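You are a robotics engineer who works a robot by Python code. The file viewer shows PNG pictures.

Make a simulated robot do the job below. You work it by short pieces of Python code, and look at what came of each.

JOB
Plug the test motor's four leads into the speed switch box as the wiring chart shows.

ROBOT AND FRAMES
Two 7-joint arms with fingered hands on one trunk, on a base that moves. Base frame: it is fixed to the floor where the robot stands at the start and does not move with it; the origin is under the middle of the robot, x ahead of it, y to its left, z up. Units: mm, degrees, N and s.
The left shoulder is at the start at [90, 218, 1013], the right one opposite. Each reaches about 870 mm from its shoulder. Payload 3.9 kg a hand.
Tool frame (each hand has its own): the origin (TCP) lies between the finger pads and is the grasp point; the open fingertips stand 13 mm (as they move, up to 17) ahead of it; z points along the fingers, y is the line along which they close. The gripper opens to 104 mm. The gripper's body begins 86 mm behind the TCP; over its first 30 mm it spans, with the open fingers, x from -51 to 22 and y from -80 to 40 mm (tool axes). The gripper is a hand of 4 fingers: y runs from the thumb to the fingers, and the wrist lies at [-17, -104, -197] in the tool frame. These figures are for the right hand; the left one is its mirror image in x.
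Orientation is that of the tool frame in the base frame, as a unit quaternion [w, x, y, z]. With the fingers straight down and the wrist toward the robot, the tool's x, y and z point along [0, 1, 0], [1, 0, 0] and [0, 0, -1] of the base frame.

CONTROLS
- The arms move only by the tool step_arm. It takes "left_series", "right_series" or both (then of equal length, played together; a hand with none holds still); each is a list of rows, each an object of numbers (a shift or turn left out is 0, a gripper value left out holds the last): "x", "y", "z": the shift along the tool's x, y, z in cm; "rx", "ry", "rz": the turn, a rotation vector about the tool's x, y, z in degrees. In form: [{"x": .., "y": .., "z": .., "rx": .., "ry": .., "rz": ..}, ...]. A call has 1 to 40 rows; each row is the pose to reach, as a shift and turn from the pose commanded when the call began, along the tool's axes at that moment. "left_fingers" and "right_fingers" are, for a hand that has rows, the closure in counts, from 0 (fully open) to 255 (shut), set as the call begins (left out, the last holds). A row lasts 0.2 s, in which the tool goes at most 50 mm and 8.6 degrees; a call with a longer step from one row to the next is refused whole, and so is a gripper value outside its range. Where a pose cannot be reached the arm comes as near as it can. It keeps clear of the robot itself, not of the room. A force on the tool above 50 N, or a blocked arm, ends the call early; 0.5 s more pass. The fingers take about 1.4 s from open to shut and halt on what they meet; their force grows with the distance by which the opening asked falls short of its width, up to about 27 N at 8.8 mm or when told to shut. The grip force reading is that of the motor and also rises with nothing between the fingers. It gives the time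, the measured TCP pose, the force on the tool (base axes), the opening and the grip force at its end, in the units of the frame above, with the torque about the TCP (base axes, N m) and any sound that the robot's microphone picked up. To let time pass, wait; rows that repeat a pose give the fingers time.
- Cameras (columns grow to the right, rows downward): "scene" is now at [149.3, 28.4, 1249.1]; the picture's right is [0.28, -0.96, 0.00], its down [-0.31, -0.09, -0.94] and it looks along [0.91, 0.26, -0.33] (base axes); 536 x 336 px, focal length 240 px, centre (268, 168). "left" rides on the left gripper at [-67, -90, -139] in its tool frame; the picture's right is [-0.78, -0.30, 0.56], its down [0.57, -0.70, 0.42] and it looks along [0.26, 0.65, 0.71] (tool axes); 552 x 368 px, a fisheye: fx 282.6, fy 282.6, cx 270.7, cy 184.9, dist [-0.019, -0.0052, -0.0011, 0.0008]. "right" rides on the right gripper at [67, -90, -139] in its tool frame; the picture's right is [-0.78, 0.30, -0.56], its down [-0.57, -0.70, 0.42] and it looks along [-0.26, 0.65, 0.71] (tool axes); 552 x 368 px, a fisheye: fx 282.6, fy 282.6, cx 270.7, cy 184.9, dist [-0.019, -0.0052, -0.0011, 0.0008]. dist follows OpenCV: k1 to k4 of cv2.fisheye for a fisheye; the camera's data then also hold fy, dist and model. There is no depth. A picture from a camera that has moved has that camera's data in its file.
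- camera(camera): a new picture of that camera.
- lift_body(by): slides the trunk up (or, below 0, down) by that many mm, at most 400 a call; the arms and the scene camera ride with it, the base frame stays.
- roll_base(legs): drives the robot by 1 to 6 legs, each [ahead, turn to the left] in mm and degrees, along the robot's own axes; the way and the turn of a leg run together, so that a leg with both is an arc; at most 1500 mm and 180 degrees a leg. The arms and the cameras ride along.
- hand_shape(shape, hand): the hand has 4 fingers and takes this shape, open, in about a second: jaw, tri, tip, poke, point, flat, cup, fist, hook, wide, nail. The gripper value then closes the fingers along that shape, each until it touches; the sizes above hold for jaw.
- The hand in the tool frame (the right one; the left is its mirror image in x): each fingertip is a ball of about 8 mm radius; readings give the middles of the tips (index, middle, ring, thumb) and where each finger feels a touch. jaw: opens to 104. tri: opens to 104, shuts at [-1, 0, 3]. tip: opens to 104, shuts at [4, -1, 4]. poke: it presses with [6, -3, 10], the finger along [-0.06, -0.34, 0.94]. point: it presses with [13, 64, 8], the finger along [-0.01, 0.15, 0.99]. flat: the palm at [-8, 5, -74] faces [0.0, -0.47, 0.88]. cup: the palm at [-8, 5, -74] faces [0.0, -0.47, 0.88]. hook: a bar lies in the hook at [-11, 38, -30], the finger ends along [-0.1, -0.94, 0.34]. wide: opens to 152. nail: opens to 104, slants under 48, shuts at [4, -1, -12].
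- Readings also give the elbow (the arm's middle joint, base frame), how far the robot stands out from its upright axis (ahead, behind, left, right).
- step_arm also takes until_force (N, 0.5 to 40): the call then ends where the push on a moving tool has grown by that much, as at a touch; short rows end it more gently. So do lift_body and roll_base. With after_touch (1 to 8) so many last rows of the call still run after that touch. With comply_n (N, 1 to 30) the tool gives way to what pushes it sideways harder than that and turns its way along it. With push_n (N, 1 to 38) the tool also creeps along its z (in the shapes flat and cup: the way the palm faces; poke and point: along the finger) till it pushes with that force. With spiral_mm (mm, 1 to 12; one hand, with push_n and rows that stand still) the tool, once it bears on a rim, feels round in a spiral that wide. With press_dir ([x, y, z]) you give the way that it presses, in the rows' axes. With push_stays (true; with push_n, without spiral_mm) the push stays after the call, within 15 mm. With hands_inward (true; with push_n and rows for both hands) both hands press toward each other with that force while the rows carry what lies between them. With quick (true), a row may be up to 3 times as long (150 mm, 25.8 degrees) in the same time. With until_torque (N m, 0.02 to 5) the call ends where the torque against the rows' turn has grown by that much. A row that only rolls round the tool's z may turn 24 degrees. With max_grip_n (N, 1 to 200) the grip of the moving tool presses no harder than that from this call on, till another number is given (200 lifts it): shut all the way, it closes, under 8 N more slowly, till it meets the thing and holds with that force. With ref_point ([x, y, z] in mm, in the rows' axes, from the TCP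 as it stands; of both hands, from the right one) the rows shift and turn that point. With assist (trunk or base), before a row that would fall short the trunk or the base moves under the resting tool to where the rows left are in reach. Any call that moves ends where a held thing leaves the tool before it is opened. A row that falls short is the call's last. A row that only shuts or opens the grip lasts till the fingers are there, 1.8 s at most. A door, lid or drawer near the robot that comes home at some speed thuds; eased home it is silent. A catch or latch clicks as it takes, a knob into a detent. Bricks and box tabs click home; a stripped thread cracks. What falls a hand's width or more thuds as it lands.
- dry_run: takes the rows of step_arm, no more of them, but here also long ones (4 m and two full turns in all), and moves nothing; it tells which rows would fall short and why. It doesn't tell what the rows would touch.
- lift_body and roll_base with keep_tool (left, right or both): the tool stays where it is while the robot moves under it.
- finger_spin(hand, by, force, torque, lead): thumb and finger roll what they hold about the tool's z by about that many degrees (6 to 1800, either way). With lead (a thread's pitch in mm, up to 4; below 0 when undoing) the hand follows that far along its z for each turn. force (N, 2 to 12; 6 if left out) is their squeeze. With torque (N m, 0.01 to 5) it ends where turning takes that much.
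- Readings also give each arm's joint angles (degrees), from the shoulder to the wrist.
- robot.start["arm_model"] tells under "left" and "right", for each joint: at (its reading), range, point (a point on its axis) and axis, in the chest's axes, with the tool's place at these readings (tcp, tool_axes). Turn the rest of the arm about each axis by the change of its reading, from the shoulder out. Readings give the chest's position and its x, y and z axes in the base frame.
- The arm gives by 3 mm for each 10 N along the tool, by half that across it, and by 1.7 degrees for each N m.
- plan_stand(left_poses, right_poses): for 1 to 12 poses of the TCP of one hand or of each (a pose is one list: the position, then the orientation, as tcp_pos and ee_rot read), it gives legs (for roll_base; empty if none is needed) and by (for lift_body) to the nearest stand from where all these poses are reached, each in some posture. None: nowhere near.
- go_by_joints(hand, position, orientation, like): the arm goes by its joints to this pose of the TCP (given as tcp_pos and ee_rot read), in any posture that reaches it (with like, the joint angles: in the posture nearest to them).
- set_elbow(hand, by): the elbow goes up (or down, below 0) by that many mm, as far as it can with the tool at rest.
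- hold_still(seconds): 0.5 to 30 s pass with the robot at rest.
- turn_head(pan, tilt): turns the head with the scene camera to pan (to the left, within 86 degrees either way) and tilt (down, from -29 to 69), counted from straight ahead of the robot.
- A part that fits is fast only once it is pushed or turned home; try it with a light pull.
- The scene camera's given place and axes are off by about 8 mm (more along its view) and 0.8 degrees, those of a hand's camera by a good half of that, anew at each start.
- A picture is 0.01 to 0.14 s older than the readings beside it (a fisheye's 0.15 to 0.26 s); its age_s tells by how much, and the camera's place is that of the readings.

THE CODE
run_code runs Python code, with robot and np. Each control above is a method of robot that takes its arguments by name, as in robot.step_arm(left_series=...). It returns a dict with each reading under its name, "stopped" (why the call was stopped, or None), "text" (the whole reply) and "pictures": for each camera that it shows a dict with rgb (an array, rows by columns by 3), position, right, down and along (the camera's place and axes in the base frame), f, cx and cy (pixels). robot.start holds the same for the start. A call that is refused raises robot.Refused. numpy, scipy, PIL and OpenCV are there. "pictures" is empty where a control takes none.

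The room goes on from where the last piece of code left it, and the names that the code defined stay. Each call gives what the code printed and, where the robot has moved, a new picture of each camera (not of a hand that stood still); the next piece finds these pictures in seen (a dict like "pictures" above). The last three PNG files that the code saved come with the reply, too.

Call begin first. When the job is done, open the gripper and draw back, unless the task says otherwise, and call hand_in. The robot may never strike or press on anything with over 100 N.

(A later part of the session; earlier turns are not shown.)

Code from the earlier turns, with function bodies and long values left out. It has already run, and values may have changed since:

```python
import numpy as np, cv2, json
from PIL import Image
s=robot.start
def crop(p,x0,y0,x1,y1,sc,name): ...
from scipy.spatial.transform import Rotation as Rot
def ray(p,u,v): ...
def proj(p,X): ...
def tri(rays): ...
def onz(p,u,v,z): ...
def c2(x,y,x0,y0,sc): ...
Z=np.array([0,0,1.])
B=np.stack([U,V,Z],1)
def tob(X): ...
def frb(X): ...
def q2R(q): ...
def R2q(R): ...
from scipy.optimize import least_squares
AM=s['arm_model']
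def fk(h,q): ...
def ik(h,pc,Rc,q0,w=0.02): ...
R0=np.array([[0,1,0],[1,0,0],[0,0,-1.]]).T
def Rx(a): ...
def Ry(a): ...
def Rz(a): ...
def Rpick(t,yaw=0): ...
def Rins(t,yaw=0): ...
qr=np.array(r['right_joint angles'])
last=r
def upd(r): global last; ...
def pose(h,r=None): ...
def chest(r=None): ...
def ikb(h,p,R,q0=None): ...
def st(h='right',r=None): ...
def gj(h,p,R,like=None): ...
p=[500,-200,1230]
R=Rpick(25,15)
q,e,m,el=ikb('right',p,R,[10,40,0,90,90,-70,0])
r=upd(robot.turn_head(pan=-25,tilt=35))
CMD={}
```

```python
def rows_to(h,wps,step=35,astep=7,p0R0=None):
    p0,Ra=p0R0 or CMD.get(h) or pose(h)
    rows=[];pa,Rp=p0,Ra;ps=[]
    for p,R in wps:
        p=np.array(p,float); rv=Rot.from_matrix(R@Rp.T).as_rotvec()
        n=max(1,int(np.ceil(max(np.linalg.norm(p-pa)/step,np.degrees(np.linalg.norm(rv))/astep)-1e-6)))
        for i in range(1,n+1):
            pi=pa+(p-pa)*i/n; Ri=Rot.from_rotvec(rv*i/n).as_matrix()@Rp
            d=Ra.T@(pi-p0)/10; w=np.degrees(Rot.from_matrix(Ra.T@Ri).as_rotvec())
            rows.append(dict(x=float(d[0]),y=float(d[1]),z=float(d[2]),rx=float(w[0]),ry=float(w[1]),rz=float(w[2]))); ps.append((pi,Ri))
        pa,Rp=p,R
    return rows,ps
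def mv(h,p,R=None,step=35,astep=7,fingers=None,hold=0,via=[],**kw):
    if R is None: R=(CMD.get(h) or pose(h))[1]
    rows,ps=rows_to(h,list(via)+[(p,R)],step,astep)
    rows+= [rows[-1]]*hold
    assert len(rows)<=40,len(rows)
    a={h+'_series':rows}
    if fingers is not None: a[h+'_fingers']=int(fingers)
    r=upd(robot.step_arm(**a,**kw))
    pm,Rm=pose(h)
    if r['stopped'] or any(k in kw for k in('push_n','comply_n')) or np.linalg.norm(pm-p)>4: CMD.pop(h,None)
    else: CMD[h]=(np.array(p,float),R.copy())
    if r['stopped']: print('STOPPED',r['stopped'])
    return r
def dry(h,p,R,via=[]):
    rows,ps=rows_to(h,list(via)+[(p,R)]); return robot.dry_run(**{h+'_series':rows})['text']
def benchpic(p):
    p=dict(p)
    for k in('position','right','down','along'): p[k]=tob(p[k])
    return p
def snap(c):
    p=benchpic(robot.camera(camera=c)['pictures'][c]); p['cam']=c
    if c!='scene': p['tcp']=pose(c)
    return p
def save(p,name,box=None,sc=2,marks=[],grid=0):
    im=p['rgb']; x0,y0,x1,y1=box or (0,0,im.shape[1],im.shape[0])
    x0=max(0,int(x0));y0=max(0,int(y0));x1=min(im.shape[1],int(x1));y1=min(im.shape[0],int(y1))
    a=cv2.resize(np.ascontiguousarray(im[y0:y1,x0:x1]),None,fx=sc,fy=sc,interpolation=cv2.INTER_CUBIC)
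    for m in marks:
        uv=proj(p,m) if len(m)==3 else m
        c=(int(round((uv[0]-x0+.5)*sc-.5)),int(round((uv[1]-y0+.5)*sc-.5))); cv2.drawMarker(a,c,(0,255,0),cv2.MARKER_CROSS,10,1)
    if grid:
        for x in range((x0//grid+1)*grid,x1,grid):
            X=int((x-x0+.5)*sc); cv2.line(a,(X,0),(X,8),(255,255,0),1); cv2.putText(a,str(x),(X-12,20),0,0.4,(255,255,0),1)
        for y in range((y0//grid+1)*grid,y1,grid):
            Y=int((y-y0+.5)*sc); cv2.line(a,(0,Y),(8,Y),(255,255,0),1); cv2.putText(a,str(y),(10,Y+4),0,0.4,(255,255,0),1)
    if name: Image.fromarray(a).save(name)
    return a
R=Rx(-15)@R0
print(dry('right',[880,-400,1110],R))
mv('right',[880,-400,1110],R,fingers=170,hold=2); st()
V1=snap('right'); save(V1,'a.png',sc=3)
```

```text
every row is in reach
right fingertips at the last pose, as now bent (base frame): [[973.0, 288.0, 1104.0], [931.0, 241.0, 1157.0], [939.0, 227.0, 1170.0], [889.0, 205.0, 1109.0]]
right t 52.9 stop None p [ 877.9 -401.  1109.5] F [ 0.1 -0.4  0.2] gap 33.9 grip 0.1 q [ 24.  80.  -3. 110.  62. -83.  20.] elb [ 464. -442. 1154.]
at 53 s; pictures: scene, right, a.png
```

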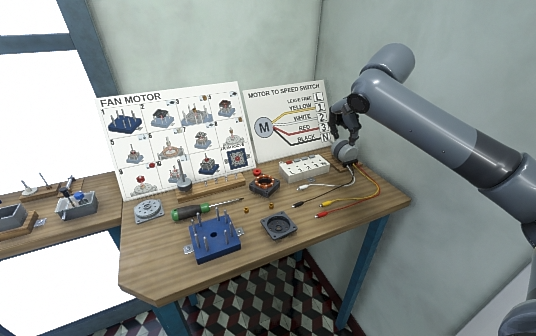

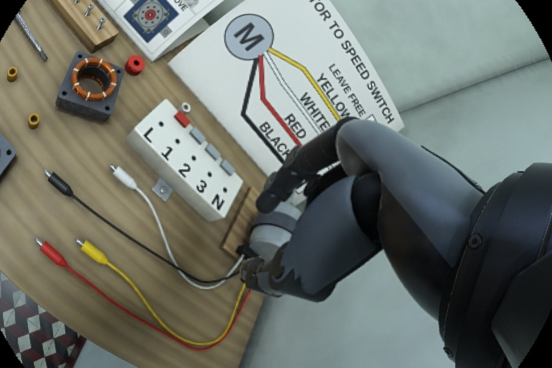

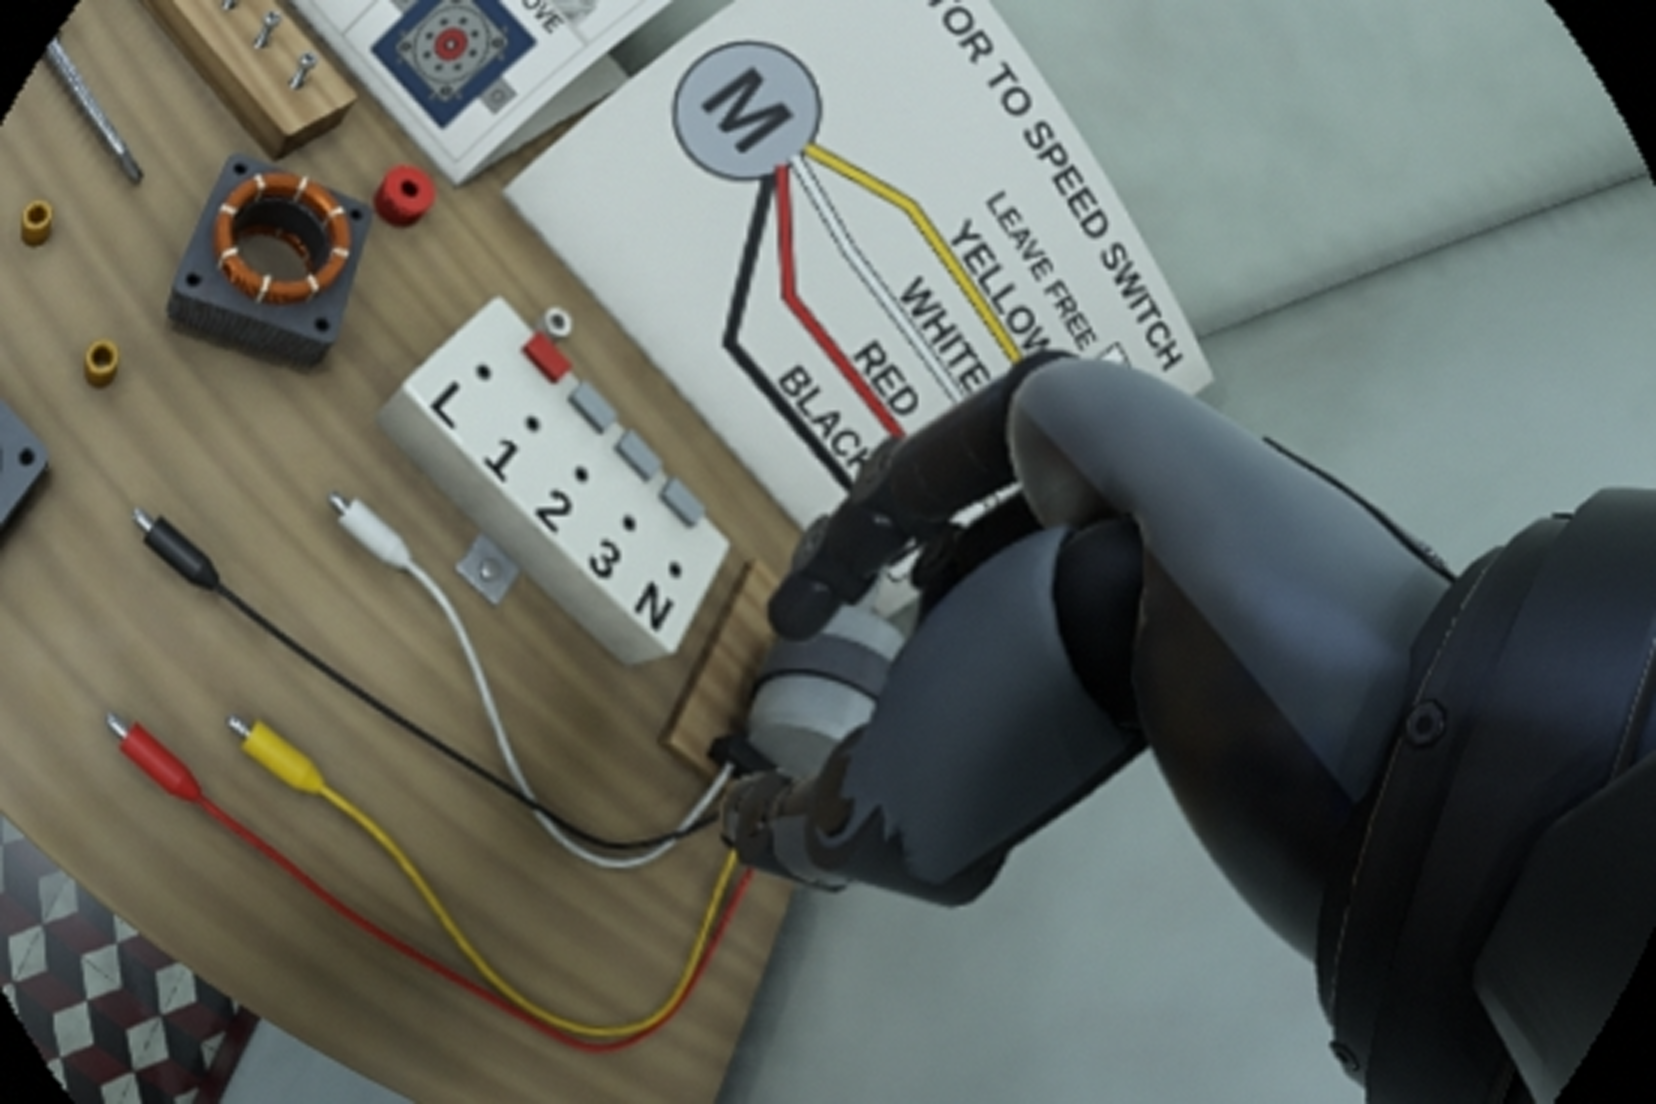

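```python
VS=[V1]
cands=[([880,-380,1040],Rx(-20)@R0),([930,-330,1060],Rz(-25)@Rx(-10)@R0),([860,-400,1060],Rx(15)@R0),([850,-330,1080],Rz(-45)@Ry(-10)@R0),([930,-400,1060],Rz(15)@Rx(-40)@R0),([800,-380,1030],Rz(-20)@Ry(-15)@R0)]
for p,R in cands:
    q,e,m,el=ikb('right',p,R); pts=[(chest()[0]+chest()[1]@x).round() for x in fk('right',q)[2][4:]]
    print(q.round(),round(e,1),round(m),el.round(),pts)
```

```text
[ 31.  97. -32. 117.  59. -64.  36.] 0.0 27 [ 443. -444. 1223.] [array([ 551., -411., 1216.]), array([ 776., -328., 1230.]), array([ 809., -344., 1189.])]
[ 69.  86. -65. 108.  60. -79.  64.] 0.1 36 [ 523. -417. 1234.] [array([ 628., -373., 1232.]), array([ 843., -270., 1256.]), array([ 870., -291., 1213.])]
[  3.  87.  10. 102.  95. -64.  17.] 0.0 42 [ 411. -451. 1171.] [array([ 521., -457., 1197.]), array([ 756., -467., 1246.]), array([ 789., -456., 1203.])]
[ 41.  98. -38. 130.  52. -87.  94.] 0.1 14 [ 450. -441. 1235.] [array([ 547., -383., 1231.]), array([ 741., -245., 1255.]), array([ 770., -274., 1218.])]
[ 42.  92. -45. 112.  44. -60.  19.] 0.0 32 [ 470. -439. 1210.] [array([ 578., -407., 1200.]), array([ 800., -317., 1221.]), array([ 839., -336., 1188.])]
[-20.  66.  21. 135.  36. -70.  50.] 0.0 9 [ 333. -430. 1073.] [array([ 441., -404., 1094.]), array([ 652., -344., 1193.]), array([ 692., -359., 1159.])]
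at 53 s; pictures: none, as the robot has not moved
```

```python
def settle(h,p,R,n=1,tol=0.5):
    # remove the residual between wanted and measured pose
    for i in range(n):
        pm,Rm=pose(h)
        e=np.array(p)-pm; ea=np.degrees(Rot.from_matrix(Rm.T@R).as_rotvec())
        if np.linalg.norm(e)<tol and np.linalg.norm(ea)<0.3: break
        CMD[h]=(pm,Rm); mv(h,p,R,hold=1)
    CMD[h]=(np.array(p,float),R.copy())
for p,R in cands[:5]:
    CMD.pop('right',None)
    mv('right',p,R,hold=1); st(); robot.hold_still(seconds=0.5); VS.append(snap('right'))
Image.fromarray(np.vstack([np.hstack([save(VS[i],None,(0,0,330,368),2) for i in (0,1,2)]),np.hstack([save(VS[i],None,(0,0,330,368),2) for i in (3,4,5)])])).save('a.png')
```

```text
right t 54.1 stop None p [ 881.1 -379.4 1039.4] F [-0.2 -0.9 -0.1] gap 33.9 grip 0.1 q [ 19.  78. -11. 115.  49. -79.  26.] elb [ 460. -437. 1128.]
right t 56.1 stop None p [ 929.9 -331.  1061.3] F [-0.   0.3 -0.1] gap 33.9 grip 0.2 q [ 42.  64. -24. 104.  41. -96.  50.] elb [ 548. -395. 1113.]
right t 58.4 stop None p [ 859.3 -398.6 1059.6] F [ 0.3  1.  -0.6] gap 33.9 grip 0.0 q [ 12.  68.  16. 103.  78. -82.  16.] elb [ 445. -430. 1084.]
right t 61.0 stop None p [ 851.3 -330.7 1080.5] F [-0.1  0.5 -0.6] gap 33.9 grip 0.1 q [  24.   74.  -14.  126.   36. -102.   80.] elb [ 476. -433. 1121.]
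right t 64.0 stop None p [ 927.6 -399.8 1057.6] F [ 0.5 -0.   0.3] gap 33.9 grip 0.2 q [ 30.  84. -28. 111.  40. -66.  13.] elb [ 476. -439. 1168.]
at 65 s; pictures: scene, right, a.png
```

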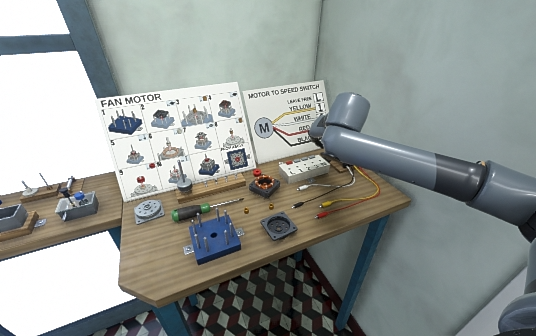

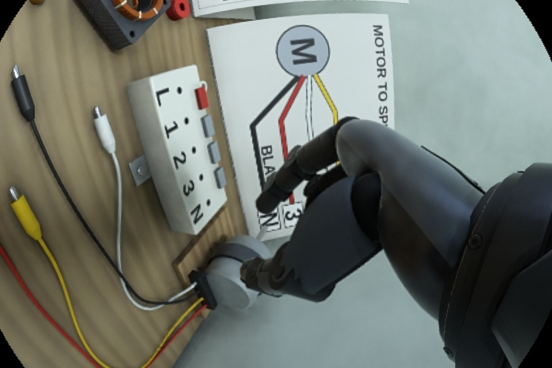

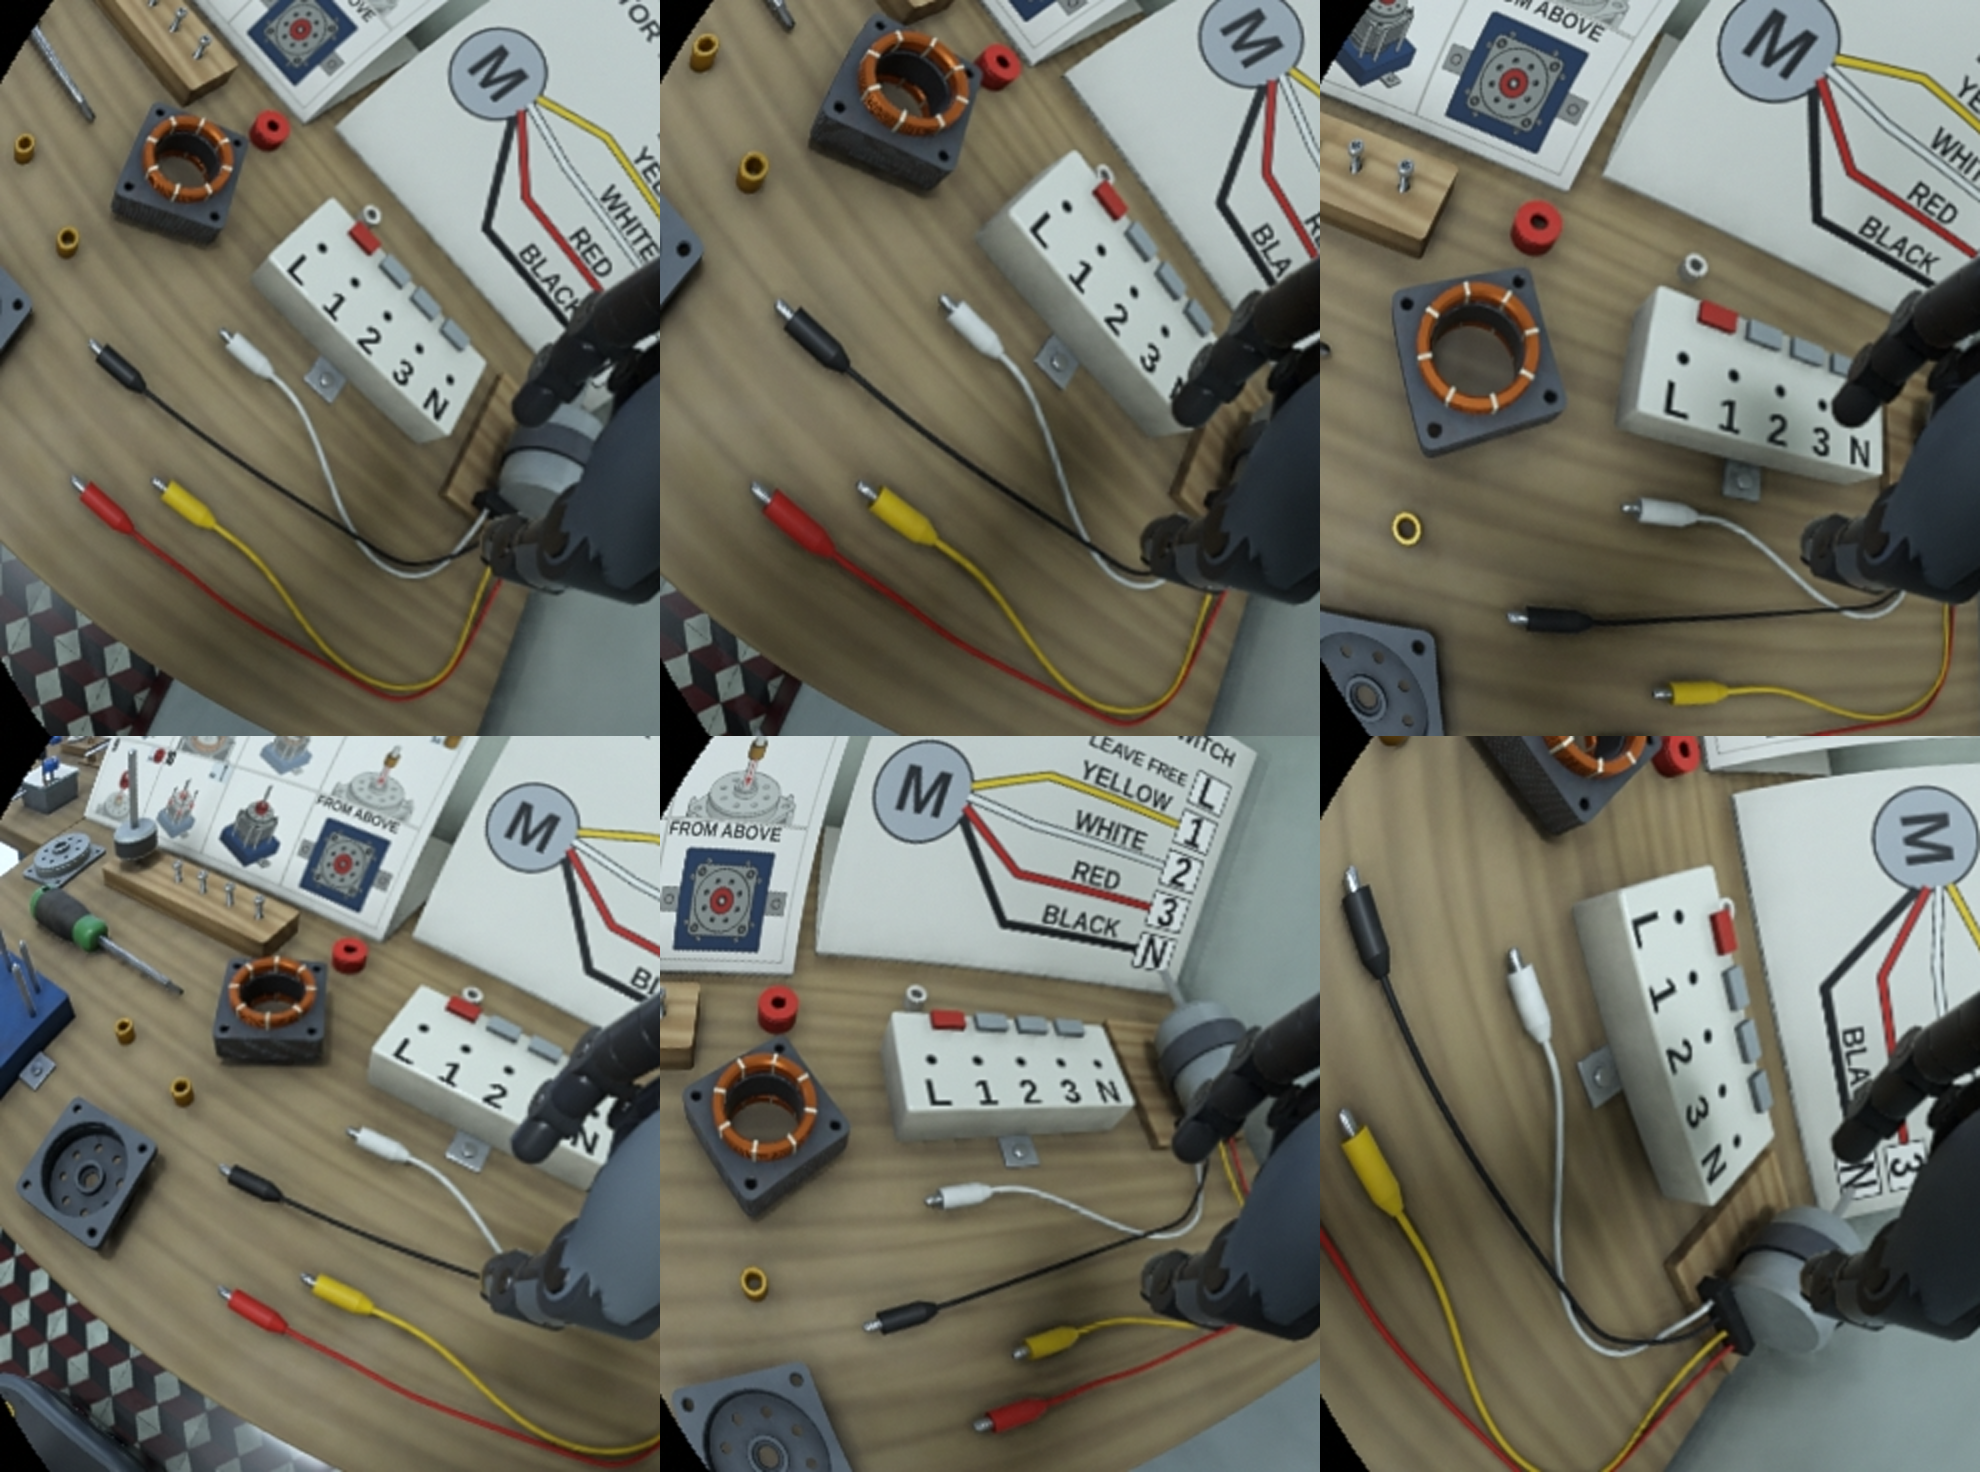

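```python
raw={0:dict(L=(322,247),s1=(355,282),s2=(387,315),s3=(419,348),N=(450,379),rb=(272,125),a=(159,112),b=(237,142),c=(214,216),d=(128,186)),
1:dict(L=(1066,206),s1=(1101,249),s2=(1134,291),s3=(1165,330),rb=(1001,60),a=(880,24),b=(969,71),c=(944,156),d=(834,106)),
2:dict(L=(1683,358),s1=(1734,375),s2=(1780,391),s3=(1823,405),rb=(1538,220),a=(1407,303),b=(1519,282),c=(1550,397),d=(1434,430)),
3:dict(L=(423,1028),s1=(466,1049),s2=(509,1070),rb=(350,949),c=(314,1030),d=(225,1028)),
4:dict(L=(931,1059),s1=(977,1060),s2=(1020,1061),s3=(1061,1063),N=(1098,1064),rb=(779,1002),a=(697,1096),b=(780,1048),c=(835,1125),d=(751,1183)),
5:dict(L=(1679,916),s1=(1693,977),s2=(1708,1035),s3=(1723,1090),N=(1737,1140),c=(1584,803),rb=(1683,753))}
def darkc(p,uv,rad=4.0):
    g=p['rgb'].astype(float).max(2); u,v=uv
    yy,xx=np.mgrid[:g.shape[0],:g.shape[1]]
    for i in range(4):
        m=(xx-u)**2+(yy-v)**2<=rad**2; vals=g[m]; hi=np.percentile(vals,75); lo=vals.min()
        w=np.clip(lo+0.75*(hi-lo)-vals,0,None); u=(w*xx[m]).sum()/w.sum(); v=(w*yy[m]).sum()/w.sum()
    return np.array([u,v])
OBS=[]
for i,d in raw.items():
    for k,(x,y) in d.items():
        uv=np.array([(x-660*(i%3)+.5)/2-.5,(y-736*(i//3)+.5)/2-.5]); u2=darkc(VS[i],uv,4.5 if k[0] in 'LsNr' else 3.5)
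        OBS.append((i,k,u2))
def corr(p,c):
    q=dict(p); M=np.stack([p['right'],p['down'],p['along']],1); M=Rot.from_matrix(M).as_matrix()
    q['position']=p['position']+M@c[:3]; M2=M@Rot.from_rotvec(np.radians(c[3:6])).as_matrix()
    q['right'],q['down'],q['along']=M2.T; return q
def bundle(VS,OBS,c0=np.zeros(6)):
    names=sorted({k for _,k,_ in OBS}); X0=np.array([tri([ray(VS[i],*uv) for i,k,uv in OBS if k==n])[0] for n in names])
    nv=len(VS)
    def f(x):
        c=x[:6]; X=x[6:6+3*len(names)].reshape(-1,3); dv=x[6+3*len(names):].reshape(-1,6)
        W=[corr(corr(v,c),dv[i]) for i,v in enumerate(VS)]
        return np.r_[np.concatenate([(proj(W[i],X[names.index(k)])-uv)/0.25 for i,k,uv in OBS]),c[:3]/3.5,c[3:]/0.4,(dv[:,:3]/0.25).ravel(),(dv[:,3:]/0.05).ravel()]
    o=least_squares(f,np.r_[c0,X0.ravel(),np.zeros(6*nv)],loss='soft_l1')
    cov=np.linalg.inv(o.jac.T@o.jac); sd=np.sqrt(np.diag(cov))
    print('cam',o.x[:6].round(2).tolist(),'sd',sd[:6].round(2).tolist(),'rms px',np.sqrt(np.mean(o.fun[:2*len(OBS)]**2))*.25)
    X=o.x[6:6+3*len(names)].reshape(-1,3); print(o.x[6+3*len(names):].reshape(-1,6).round(2).tolist())
    for j,n in enumerate(names): print(n,X[j],sd[6+3*j:9+3*j])
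    return o.x[:6],dict(zip(names,X))
CR,PT=bundle(VS,OBS)
```

```text
cam [1.82, 1.12, -7.24, -0.05, 0.37, 0.32] sd [1.12, 0.97, 1.36, 0.17, 0.19, 0.24] rms px 0.08473357326385515
[[0.2, -0.19, 0.08, 0.05, 0.11, 0.02], [-0.01, -0.4, 0.0, 0.06, -0.01, 0.02], [-0.14, 0.14, 0.09, -0.05, -0.02, -0.0], [-0.02, 0.18, -0.05, -0.03, -0.01, -0.01], [0.01, -0.05, -0.01, 0.0, -0.01, 0.02], [-0.01, 0.2, -0.14, -0.02, 0.0, -0.05]]
L [1004.5 -309.9  957.2] [0.7 0.6 0.9]
N [1003.7 -430.3  956.2] [1.2 0.9 1.3]
a [ 989.2 -170.9  949.4] [1.1 1.1 1.3]
b [1017.9 -220.1  949.8] [1.  0.9 1.2]
c [ 969.  -248.9  949.3] [0.8 0.8 1. ]
d [ 940.2 -199.8  949.1] [0.9 1.  1.2]
rb [1064.9 -220.6  934.8] [1.2 1.  1.3]
s1 [1004.1 -339.8  957.1] [0.7 0.5 0.9]
s2 [1003.8 -369.8  957.1] [0.7 0.5 0.9]
s3 [1003.7 -400.   956.7] [0.9 0.7 1. ]
at 65 s; pictures: none, as the robot has not moved
```

```python
W=[corr(v,CR) for v in VS]
def projN(p,X):
    d=X-p['position']; c=np.stack([d@p['right'],d@p['down'],d@p['along']],-1)
    if p.get('model')=='fisheye':
        r=np.hypot(c[...,0],c[...,1])+1e-9; t=np.arctan2(r,c[...,2]); k=p['dist']
        td=t*(1+k[0]*t**2+k[1]*t**4+k[2]*t**6+k[3]*t**8)
        return np.stack([p['cx']+p['f']*td*c[...,0]/r,p['cy']+p['fy']*td*c[...,1]/r],-1)
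    return np.stack([p['cx']+p['f']*c[...,0]/c[...,2],p['cy']+p['f']*c[...,1]/c[...,2]],-1)
def ortho(p,z,u0,u1,v0,v1,sc=4,g=20):
    uu,vv=np.meshgrid(np.arange(u1,u0,-1/sc),np.arange(v1,v0,-1/sc),indexing='ij')
    uv=projN(p,np.stack([uu,vv,np.full_like(uu,z)],-1)).astype(np.float32)
    a=cv2.remap(p['rgb'],uv[...,0],uv[...,1],cv2.INTER_CUBIC)
    for u in range((int(u0)//g+1)*g,int(u1),g):
        y=int((u1-u)*sc); cv2.putText(a,str(u),(2,y+4),0,0.4,(255,255,0),1)
        for v in range((int(v0)//g+1)*g,int(v1),g): cv2.drawMarker(a,(int((v1-v)*sc),y),(0,255,255),cv2.MARKER_CROSS,4,1)
    for v in range((int(v0)//g+1)*g,int(v1),g): cv2.putText(a,str(v),(int((v1-v)*sc)-18,12),0,0.4,(255,255,0),1)
    return a
rawp={'wt':{0:(223,332),1:(942,297),2:(1623,509),3:(349,1132),4:(925,1202),5:(1512,949)},'kt':{0:(92,340),1:(778,299),2:(1508,618),3:(220,1167),4:(865,1328),5:(1351,867)},
'yt':{0:(155,479),1:(859,483),2:(1652,694),3:(302,1277),4:(1015,1354),5:(1343,1110)},'rt':{0:(73,478),1:(753,484),3:(219,1290),4:(975,1426)},
'we':{0:(271,376),1:(1000,355),2:(1701,517),3:(411,1159),4:(993,1190),5:(1545,1042)},'ke':{0:(143,391),1:(848,368),2:(1593,623),3:(281,1198),4:(940,1307),5:(1383,976)},
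'ye':{0:(215,526),1:(935,542),2:(1729,692),3:(373,1309),4:(1080,1332),5:(1400,1215)},'re':{0:(133,530),1:(833,553),3:(286,1329),4:(1045,1408)}}
for k,d in rawp.items():
    X,e=tri([ray(W[i],(x-660*(i%3)+.5)/2-.5,(y-736*(i//3)+.5)/2-.5) for i,(x,y) in d.items()]); PT[k]=X; print(k,X,e)
Image.fromarray(ortho(W[0],925,760,1120,-600,-160,3)).save('a.png')
Image.fromarray(np.vstack([ortho(W[1],925,790,950,-400,-220,6,10)])).save('b.png')
```

```text
wt [ 932.1 -299.   925.6] [1.0, 0.4, 0.9, 0.7, 1.1, 1.7]
kt [ 870.7 -245.7  928.7] [0.3, 0.2, 0.6, 0.7, 0.8, 1.2]
yt [ 840.  -318.9  926.5] [0.9, 0.4, 0.8, 0.0, 0.5, 1.4]
rt [ 810.4 -283.3  926.3] [0.7, 0.2, 0.4, 0.4]
we [ 932.9 -340.1  928.2] [1.9, 0.9, 2.1, 0.9, 0.2, 1.0]
ke [ 872.8 -286.7  928.5] [1.9, 0.3, 0.7, 0.7, 0.9, 1.2]
ye [ 840.7 -359.8  929.7] [1.1, 1.1, 0.6, 0.9, 0.4, 1.0]
re [ 809.4 -324.   927.2] [0.4, 0.7, 1.3, 1.8]
at 65 s; pictures: a.png, b.png
```

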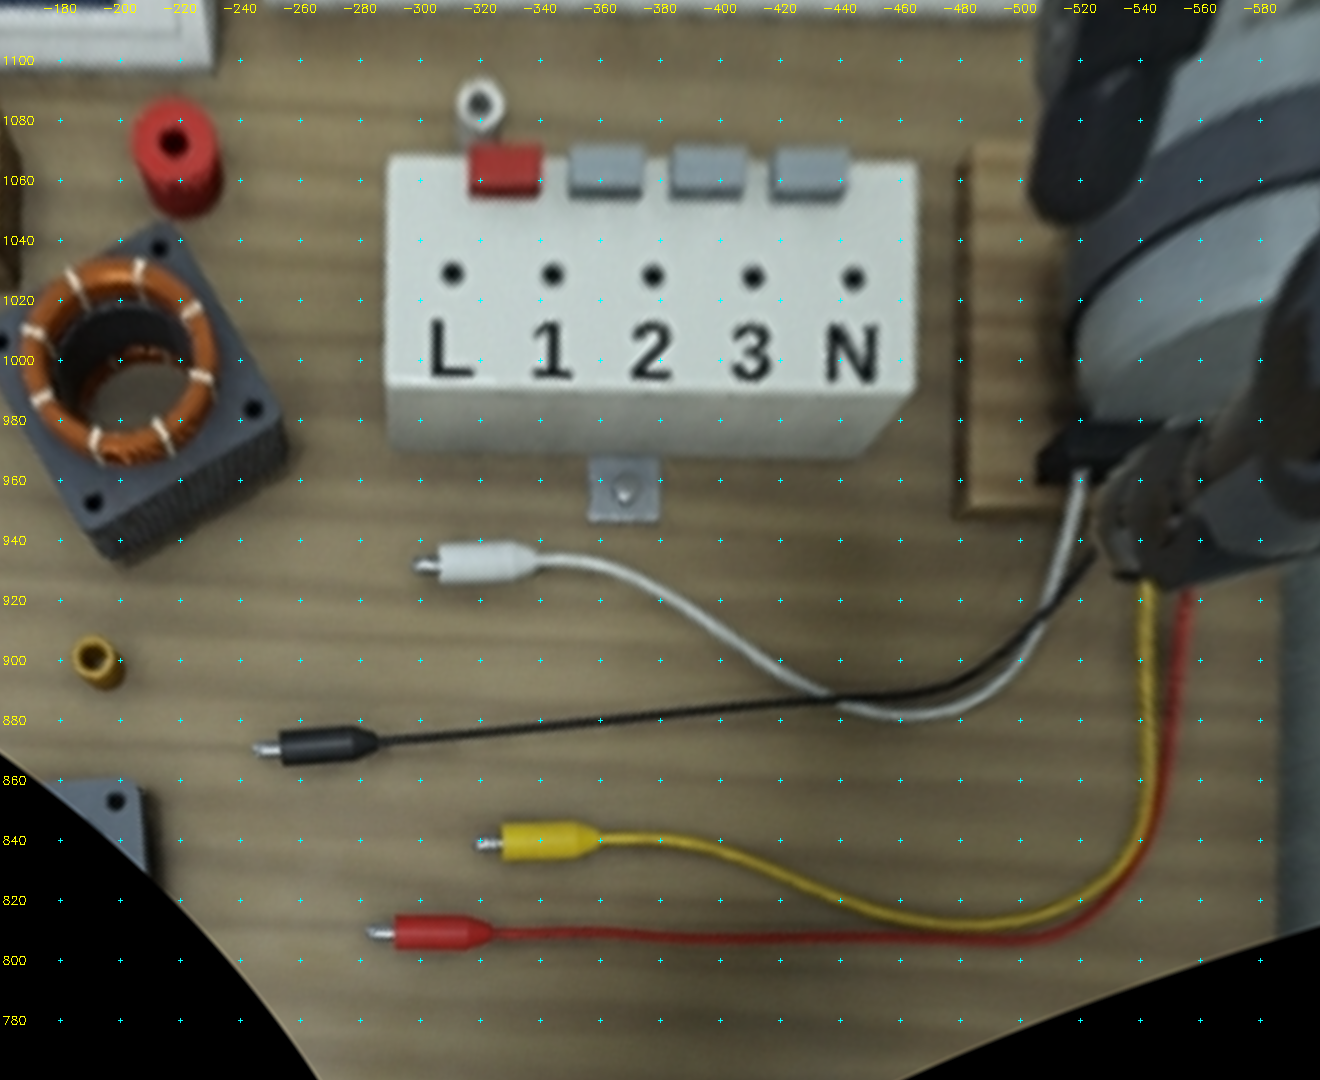

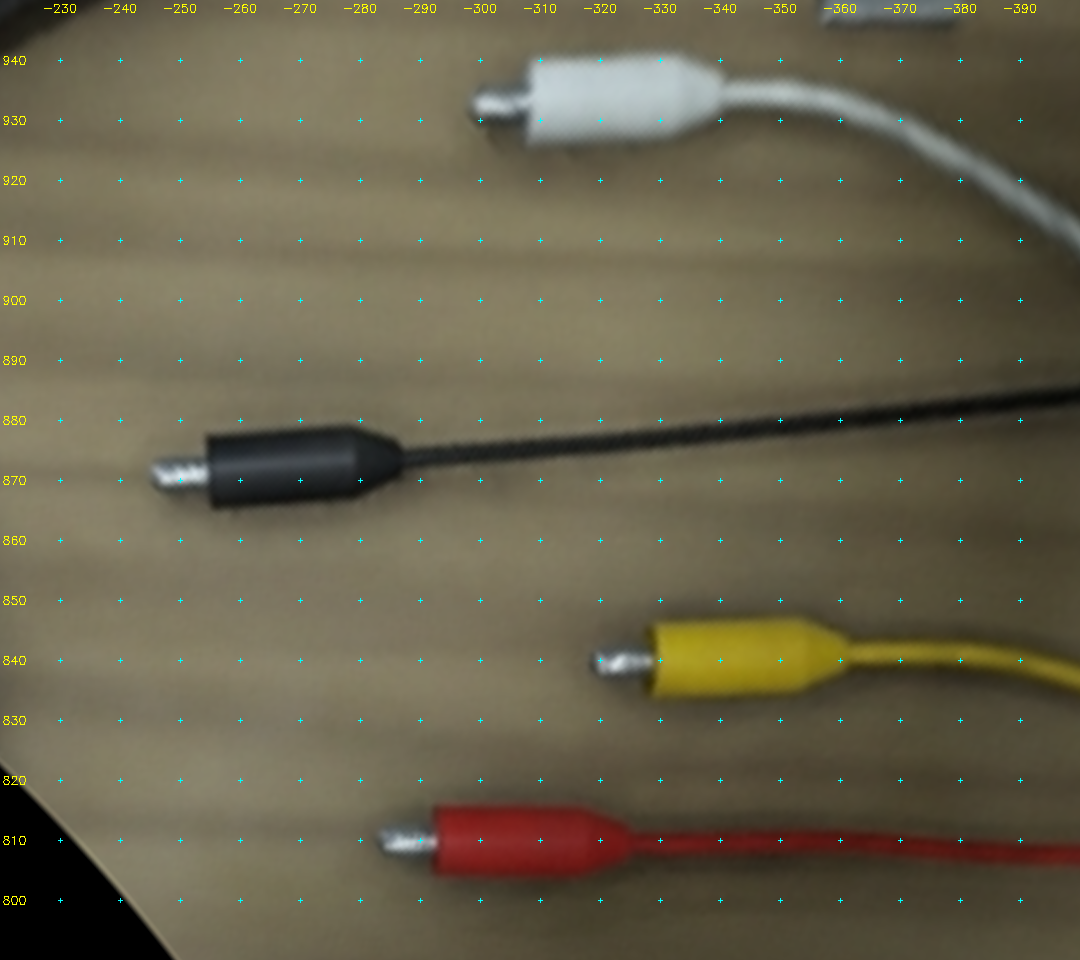

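```python
CMD.pop('right',None)
mv('right',[872,-270,1030],Rpick(25,15),via=[([900,-340,1070],Rpick(-10,15))],hold=1); st()
for c in [180,195,205,215,222,228]:
    r=upd(robot.step_arm(right_series=[{}]*3,right_fingers=c)); t=np.array(r['right_fingertips']); print(c,r['right_finger_gap'],t[0],t[3],'d',np.linalg.norm(t[0]-t[3]).round(1),r['right_grip_force'])
a=snap('right'); save(a,'a.png',(160,100,400,340),4)
robot.turn_head(pan=-35,tilt=40)
b=snap('scene'); save(b,'b.png',(180,60,400,240),5)
```

```text
right t 67.1 stop None p [ 875.5 -268.6 1031.5] F [ 0.7 -0.1 -0.2] gap 33.9 grip 0.1 q [ 18.  76.  -4. 106.  98. -66.  14.] elb [ 459. -436. 1129.]
180 31.0 [ 9.3 21.8  4. ] [  0.6 -24.5   2.6] d 47.1 0.0
195 23.1 [ 7.6 19.2  4.1] [ -0.1 -20.6   3.4] d 40.5 0.1
205 18.8 [ 7.8 16.7  3.9] [ -0.2 -19.    3. ] d 36.6 0.1
215 13.7 [ 8.8 13.1  4.2] [  0.8 -14.4   2.2] d 28.7 0.0
222 12.5 [ 8.8 13.1  4.2] [ -0.1 -15.9   2.8] d 30.4 0.0
228 10.6 [ 7.8 12.9  4.2] [ -0.2 -14.9   2.9] d 29.0 0.1
at 74 s; pictures: scene, right, a.png, b.png
```

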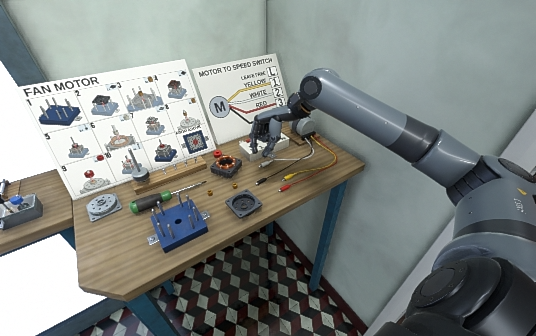

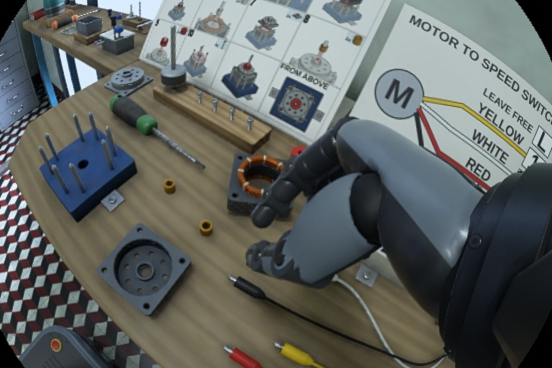

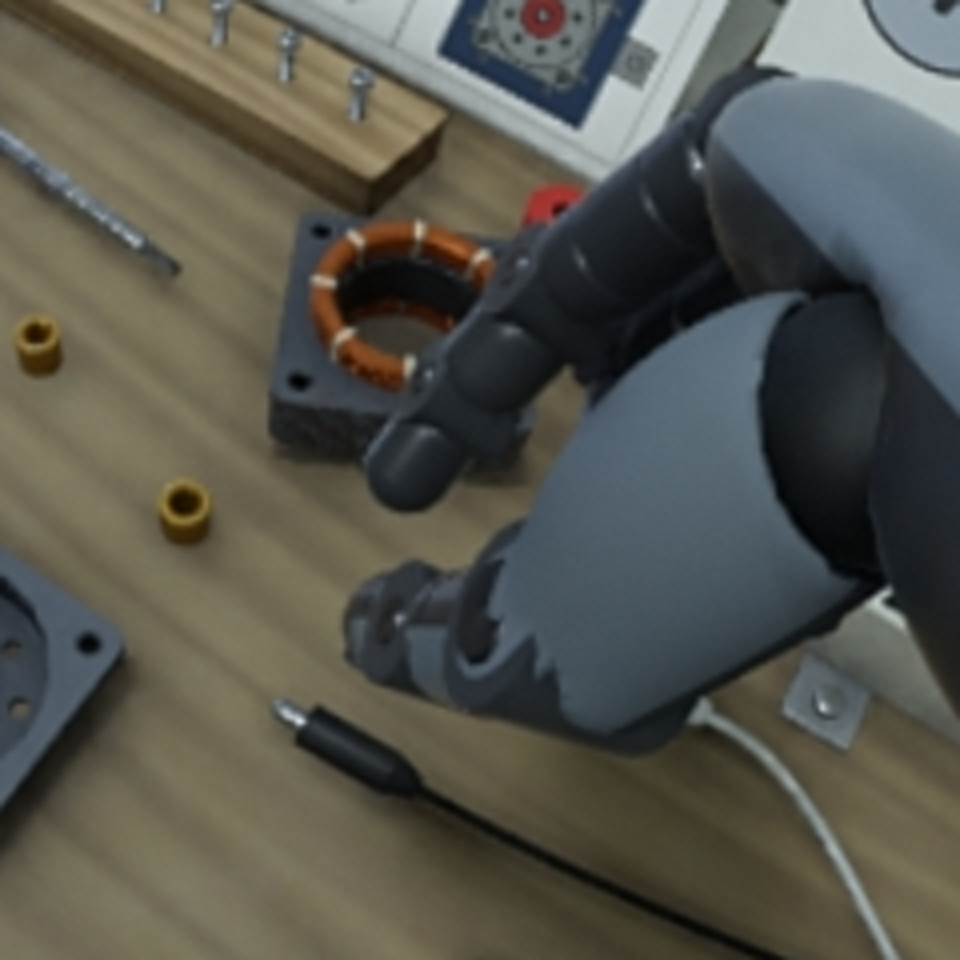

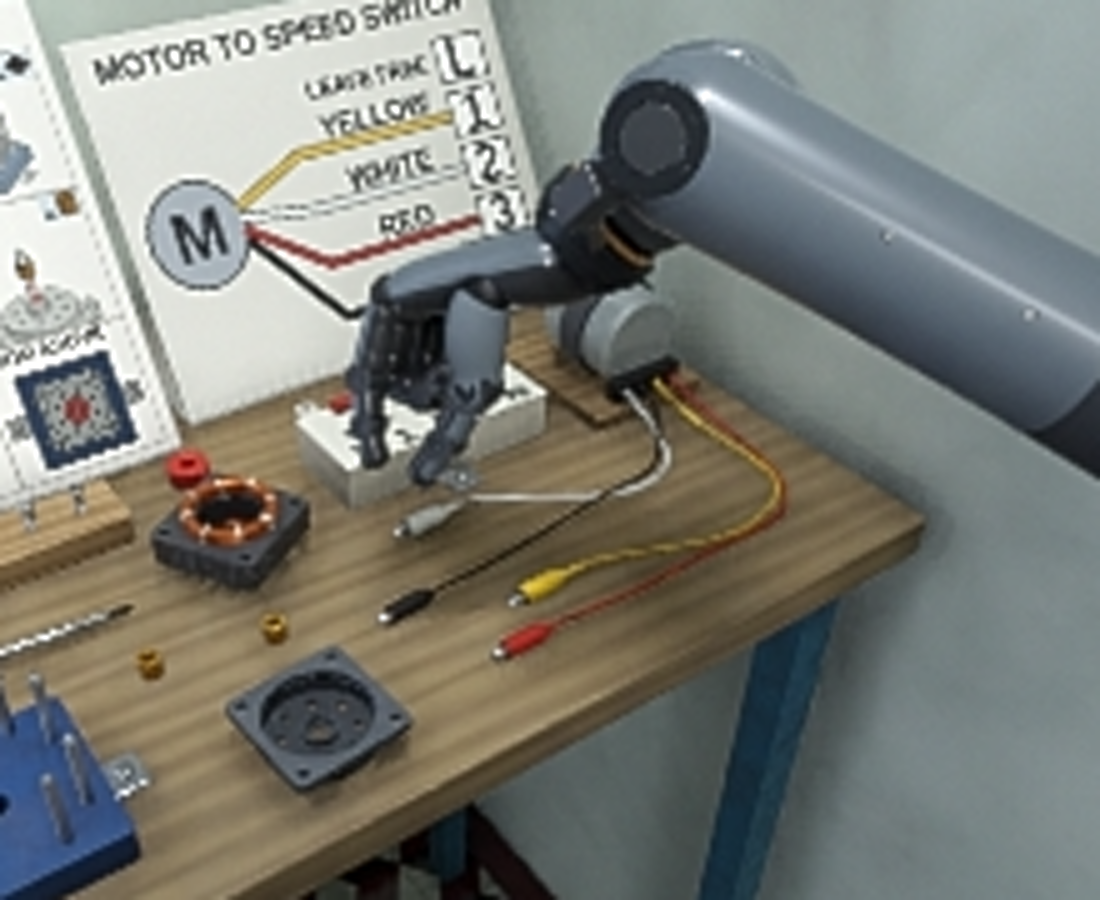

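```python
def cam_in_tool(p,h):
    tp,tR=p['tcp']; M=np.stack([p['right'],p['down'],p['along']],1)
    return tR.T@(p['position']-tp), Rot.from_matrix(tR.T@M).as_matrix()
lp=snap('left'); LC=cam_in_tool(lp,'left'); RC=cam_in_tool(VS[0],'right'); print(LC,RC)
def lookpose(C,T,px,roll,CT=LC,pp=lp):
    pc,Mc=CT; d0=dict(pp); d0.update(position=np.zeros(3),right=Mc[:,0],down=Mc[:,1],along=Mc[:,2])
    dt=ray(d0,*px)[1]; dw=np.array(T,float)-C; dw/=np.linalg.norm(dw)
    def fr(d,up):
        a=up-d*(up@d); a/=np.linalg.norm(a); return np.stack([d,a,np.cross(d,a)],1)
    R=Rot.from_rotvec(dw*np.radians(roll)).as_matrix()@fr(dw,Z)@fr(dt,-Mc[:,1]).T
    return np.array(C)-R@pc,R
def handbox(h,p,R,lo=(-51,-56,-129),hi=(29,45,0)):
    sx=1 if h=='right' else -1
    return np.array([p+R@np.array([sx*x,y,z]) for x in(lo[0],hi[0]) for y in(lo[1],hi[1]) for z in(lo[2],hi[2])])
for C,T in [([860,-20,1070],[900,-300,1000]),([980,-110,1070],[1004,-400,965])]:
  for px in [(400,150),(450,184)]:
    for roll in range(-120,121,30):
        p,R=lookpose(np.array(C,float),T,px,roll); q,e,m,el=ikb('left',p,R,[40,20,0,70,40,-60,0]); hb=handbox('left',p,R); w=p+R@np.array([17,-104,-197])
        if e<1: print(C,px,roll,p.round(),q.round(),round(m),el.round(),'w',w.round(),'minz',hb[:,2].min().round(),'maxu',hb[:,0].max().round())
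```

```text
(array([ -67.4,  -91. , -139.9]), array([[-0.8,  0.6,  0.3],
       [-0.3, -0.7,  0.6],
       [ 0.6,  0.4,  0.7]])) (array([  67.6,  -89. , -138.7]), array([[-0.8, -0.6, -0.3],
       [ 0.3, -0.7,  0.6],
       [-0.6,  0.4,  0.7]]))
[860, -20, 1070] (400, 150) -120 [ 795. -168.  992.] [ 37.  17. -46. 103.  72. -49. 125.] 40 [580. 323. 970.] w [ 792.   50. 1038.] minz 905.0 maxu 866.0
[860, -20, 1070] (400, 150) -90 [ 826. -155.  956.] [ 44.  22. -53.  95.  76. -40.  95.] 45 [ 608.  339. 1001.] w [ 823.   60. 1017.] minz 888.0 maxu 926.0
[860, -20, 1070] (400, 150) -60 [ 872. -145.  941.] [ 50.  22. -54.  86.  80. -34.  63.] 45 [ 628.  330. 1024.] w [ 862.   66. 1014.] minz 882.0 maxu 972.0
[860, -20, 1070] (400, 150) -30 [ 920. -140.  950.] [ 55.  19. -52.  77.  84. -32.  29.] 42 [ 643.  311. 1041.] w [ 898.   67. 1031.] minz 900.0 maxu 1019.0
[860, -20, 1070] (400, 150) 0 [ 958. -143.  982.] [ 59.  16. -47.  72.  88. -31.  -5.] 39 [ 654.  293. 1058.] w [ 921.   62. 1062.] minz 929.0 maxu 1037.0
[860, -20, 1070] (400, 150) 30 [ 975. -152. 1028.] [ 61.  15. -44.  72.  91. -30. -35.] 38 [ 660.  285. 1070.] w [ 925.   54. 1100.] minz 988.0 maxu 1035.0
[860, -20, 1070] (400, 150) 60 [ 967. -165. 1075.] [ 62.  15. -42.  77.  92. -30. -62.] 38 [ 662.  287. 1074.] w [ 909.   43. 1135.] minz 1025.0 maxu 1021.0
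[860, -20, 1070] (400, 150) 90 [ 936. -178. 1111.] [ 60.  17. -42.  86.  92. -31. -88.] 40 [ 659.  296. 1069.] w [ 878.   33. 1156.] minz 1064.0 maxu 995.0
[860, -20, 1070] (400, 150) 120 [ 890. -188. 1126.] [  58.   19.  -44.   96.   90.  -32. -113.] 42 [ 654.  310. 1060.] w [ 839.   27. 1159.] minz 1096.0 maxu 936.0
[860, -20, 1070] (450, 184) -120 [ 794. -149.  963.] [ 37.  16. -45. 104.  64. -61. 131.] 39 [580. 323. 970.] w [ 791.   54. 1055.] minz 903.0 maxu 864.0
[860, -20, 1070] (450, 184) -90 [ 841. -135.  933.] [ 40.  20. -50.  97.  58. -50. 106.] 43 [594. 334. 985.] w [ 815.   64. 1031.] minz 866.0 maxu 931.0
[860, -20, 1070] (450, 184) -60 [ 899. -126.  930.] [ 47.  22. -55.  89.  54. -35.  84.] 45 [ 617.  336. 1011.] w [ 848.   71. 1023.] minz 873.0 maxu 980.0
[860, -20, 1070] (450, 184) -30 [ 951. -125.  955.] [ 55.  23. -60.  81.  55. -20.  61.] 46 [ 641.  330. 1043.] w [ 882.   73. 1032.] minz 903.0 maxu 1025.0
[860, -20, 1070] (450, 184) 0 [ 984. -132. 1003.] [ 61.  23. -60.  77.  70.  -9.  23.] 46 [ 658.  320. 1071.] w [ 907.   71. 1057.] minz 944.0 maxu 1051.0
[860, -20, 1070] (450, 184) 30 [ 989. -145. 1059.] [ 57.  15. -40.  75.  93. -21. -39.] 38 [ 650.  291. 1050.] w [ 916.   64. 1090.] minz 1011.0 maxu 1047.0
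[860, -20, 1070] (450, 184) 60 [ 964. -161. 1109.] [ 55.  11. -31.  78. 100. -31. -77.] 34 [ 646.  277. 1043.] w [ 908.   54. 1122.] minz 1052.0 maxu 1020.0
[860, -20, 1070] (450, 184) 90 [ 917. -176. 1139.] [  54.   10.  -29.   85.  103.  -40. -105.] 33 [ 641.  275. 1036.] w [ 884.   45. 1146.] minz 1086.0 maxu 981.0
[860, -20, 1070] (450, 184) 120 [ 860. -185. 1142.] [  51.   11.  -31.   94.  101.  -48. -128.] 34 [ 633.  282. 1024.] w [ 851.   38. 1154.] minz 1108.0 maxu 913.0
[980, -110, 1070] (400, 150) -120 [ 905. -246.  978.] [ 70.   1. -52.  50. 104. -49. 100.] 24 [ 660.  204. 1093.] w [ 916.  -33. 1047.] minz 904.0 maxu 982.0
[980, -110, 1070] (450, 184) -120 [ 906. -224.  952.] [ 73.   5. -59.  54.  98. -52. 111.] 28 [ 668.  217. 1106.] w [ 915.  -31. 1064.] minz 894.0 maxu 982.0
[980, -110, 1070] (450, 184) -90 [ 953. -209.  922.] [ 75.  -2. -59.  37.  96. -45.  76.] 21 [ 659.  182. 1113.] w [ 940.  -20. 1041.] minz 857.0 maxu 1049.0
at 74 s; pictures: none, as the robot has not moved
```

```python
upd(robot.hand_shape(shape='fist',hand='left'))
upd(robot.step_arm(left_series=[{}]*2,left_fingers=230))
p,R=lookpose(np.array([860,-20,1070.]),[900,-300,1000],(400,150),90)
pa=p+np.array([-40,120,90])
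q,e,m,el=ikb('left',pa,R,[60,17,-42,86,92,-31,-88]); print(q,e,m,el)
gj('left',pa,R,q); st('left')
mv('left',p,R,hold=1); st('left'); print(last['left_fingertips'])
robot.hold_still(seconds=0.5)
a=snap('left'); save(a,'a.png',sc=3)
```

```text
[ 51.2  28.  -24.7 108.9  87.1 -46.5 -74. ] 0.003153683943865793 35.08518714542541 [ 635.7  367.1 1051.8]
left t 83.9 stop None p [ 896.   -58.3 1200. ] F [-0.8  0.1  0.9] gap 0.0 grip 0.1 q [ 74.  54. -53. 108. 126. -20. -89.] elb [ 642.  438. 1193.]
left t 85.5 stop None p [ 935.5 -177.1 1109.3] F [-0.3  0.5 -0.3] gap 0.0 grip 0.1 q [ 74.  28. -58.  85. 120. -18. -98.] elb [ 682.  321. 1145.]
[[-7.9, -5.0, -55.6], [11.3, -7.2, -55.0], [29.9, -8.3, -61.8], [-21.3, 16.1, -19.6]]
at 86 s; pictures: scene, left, a.png
```

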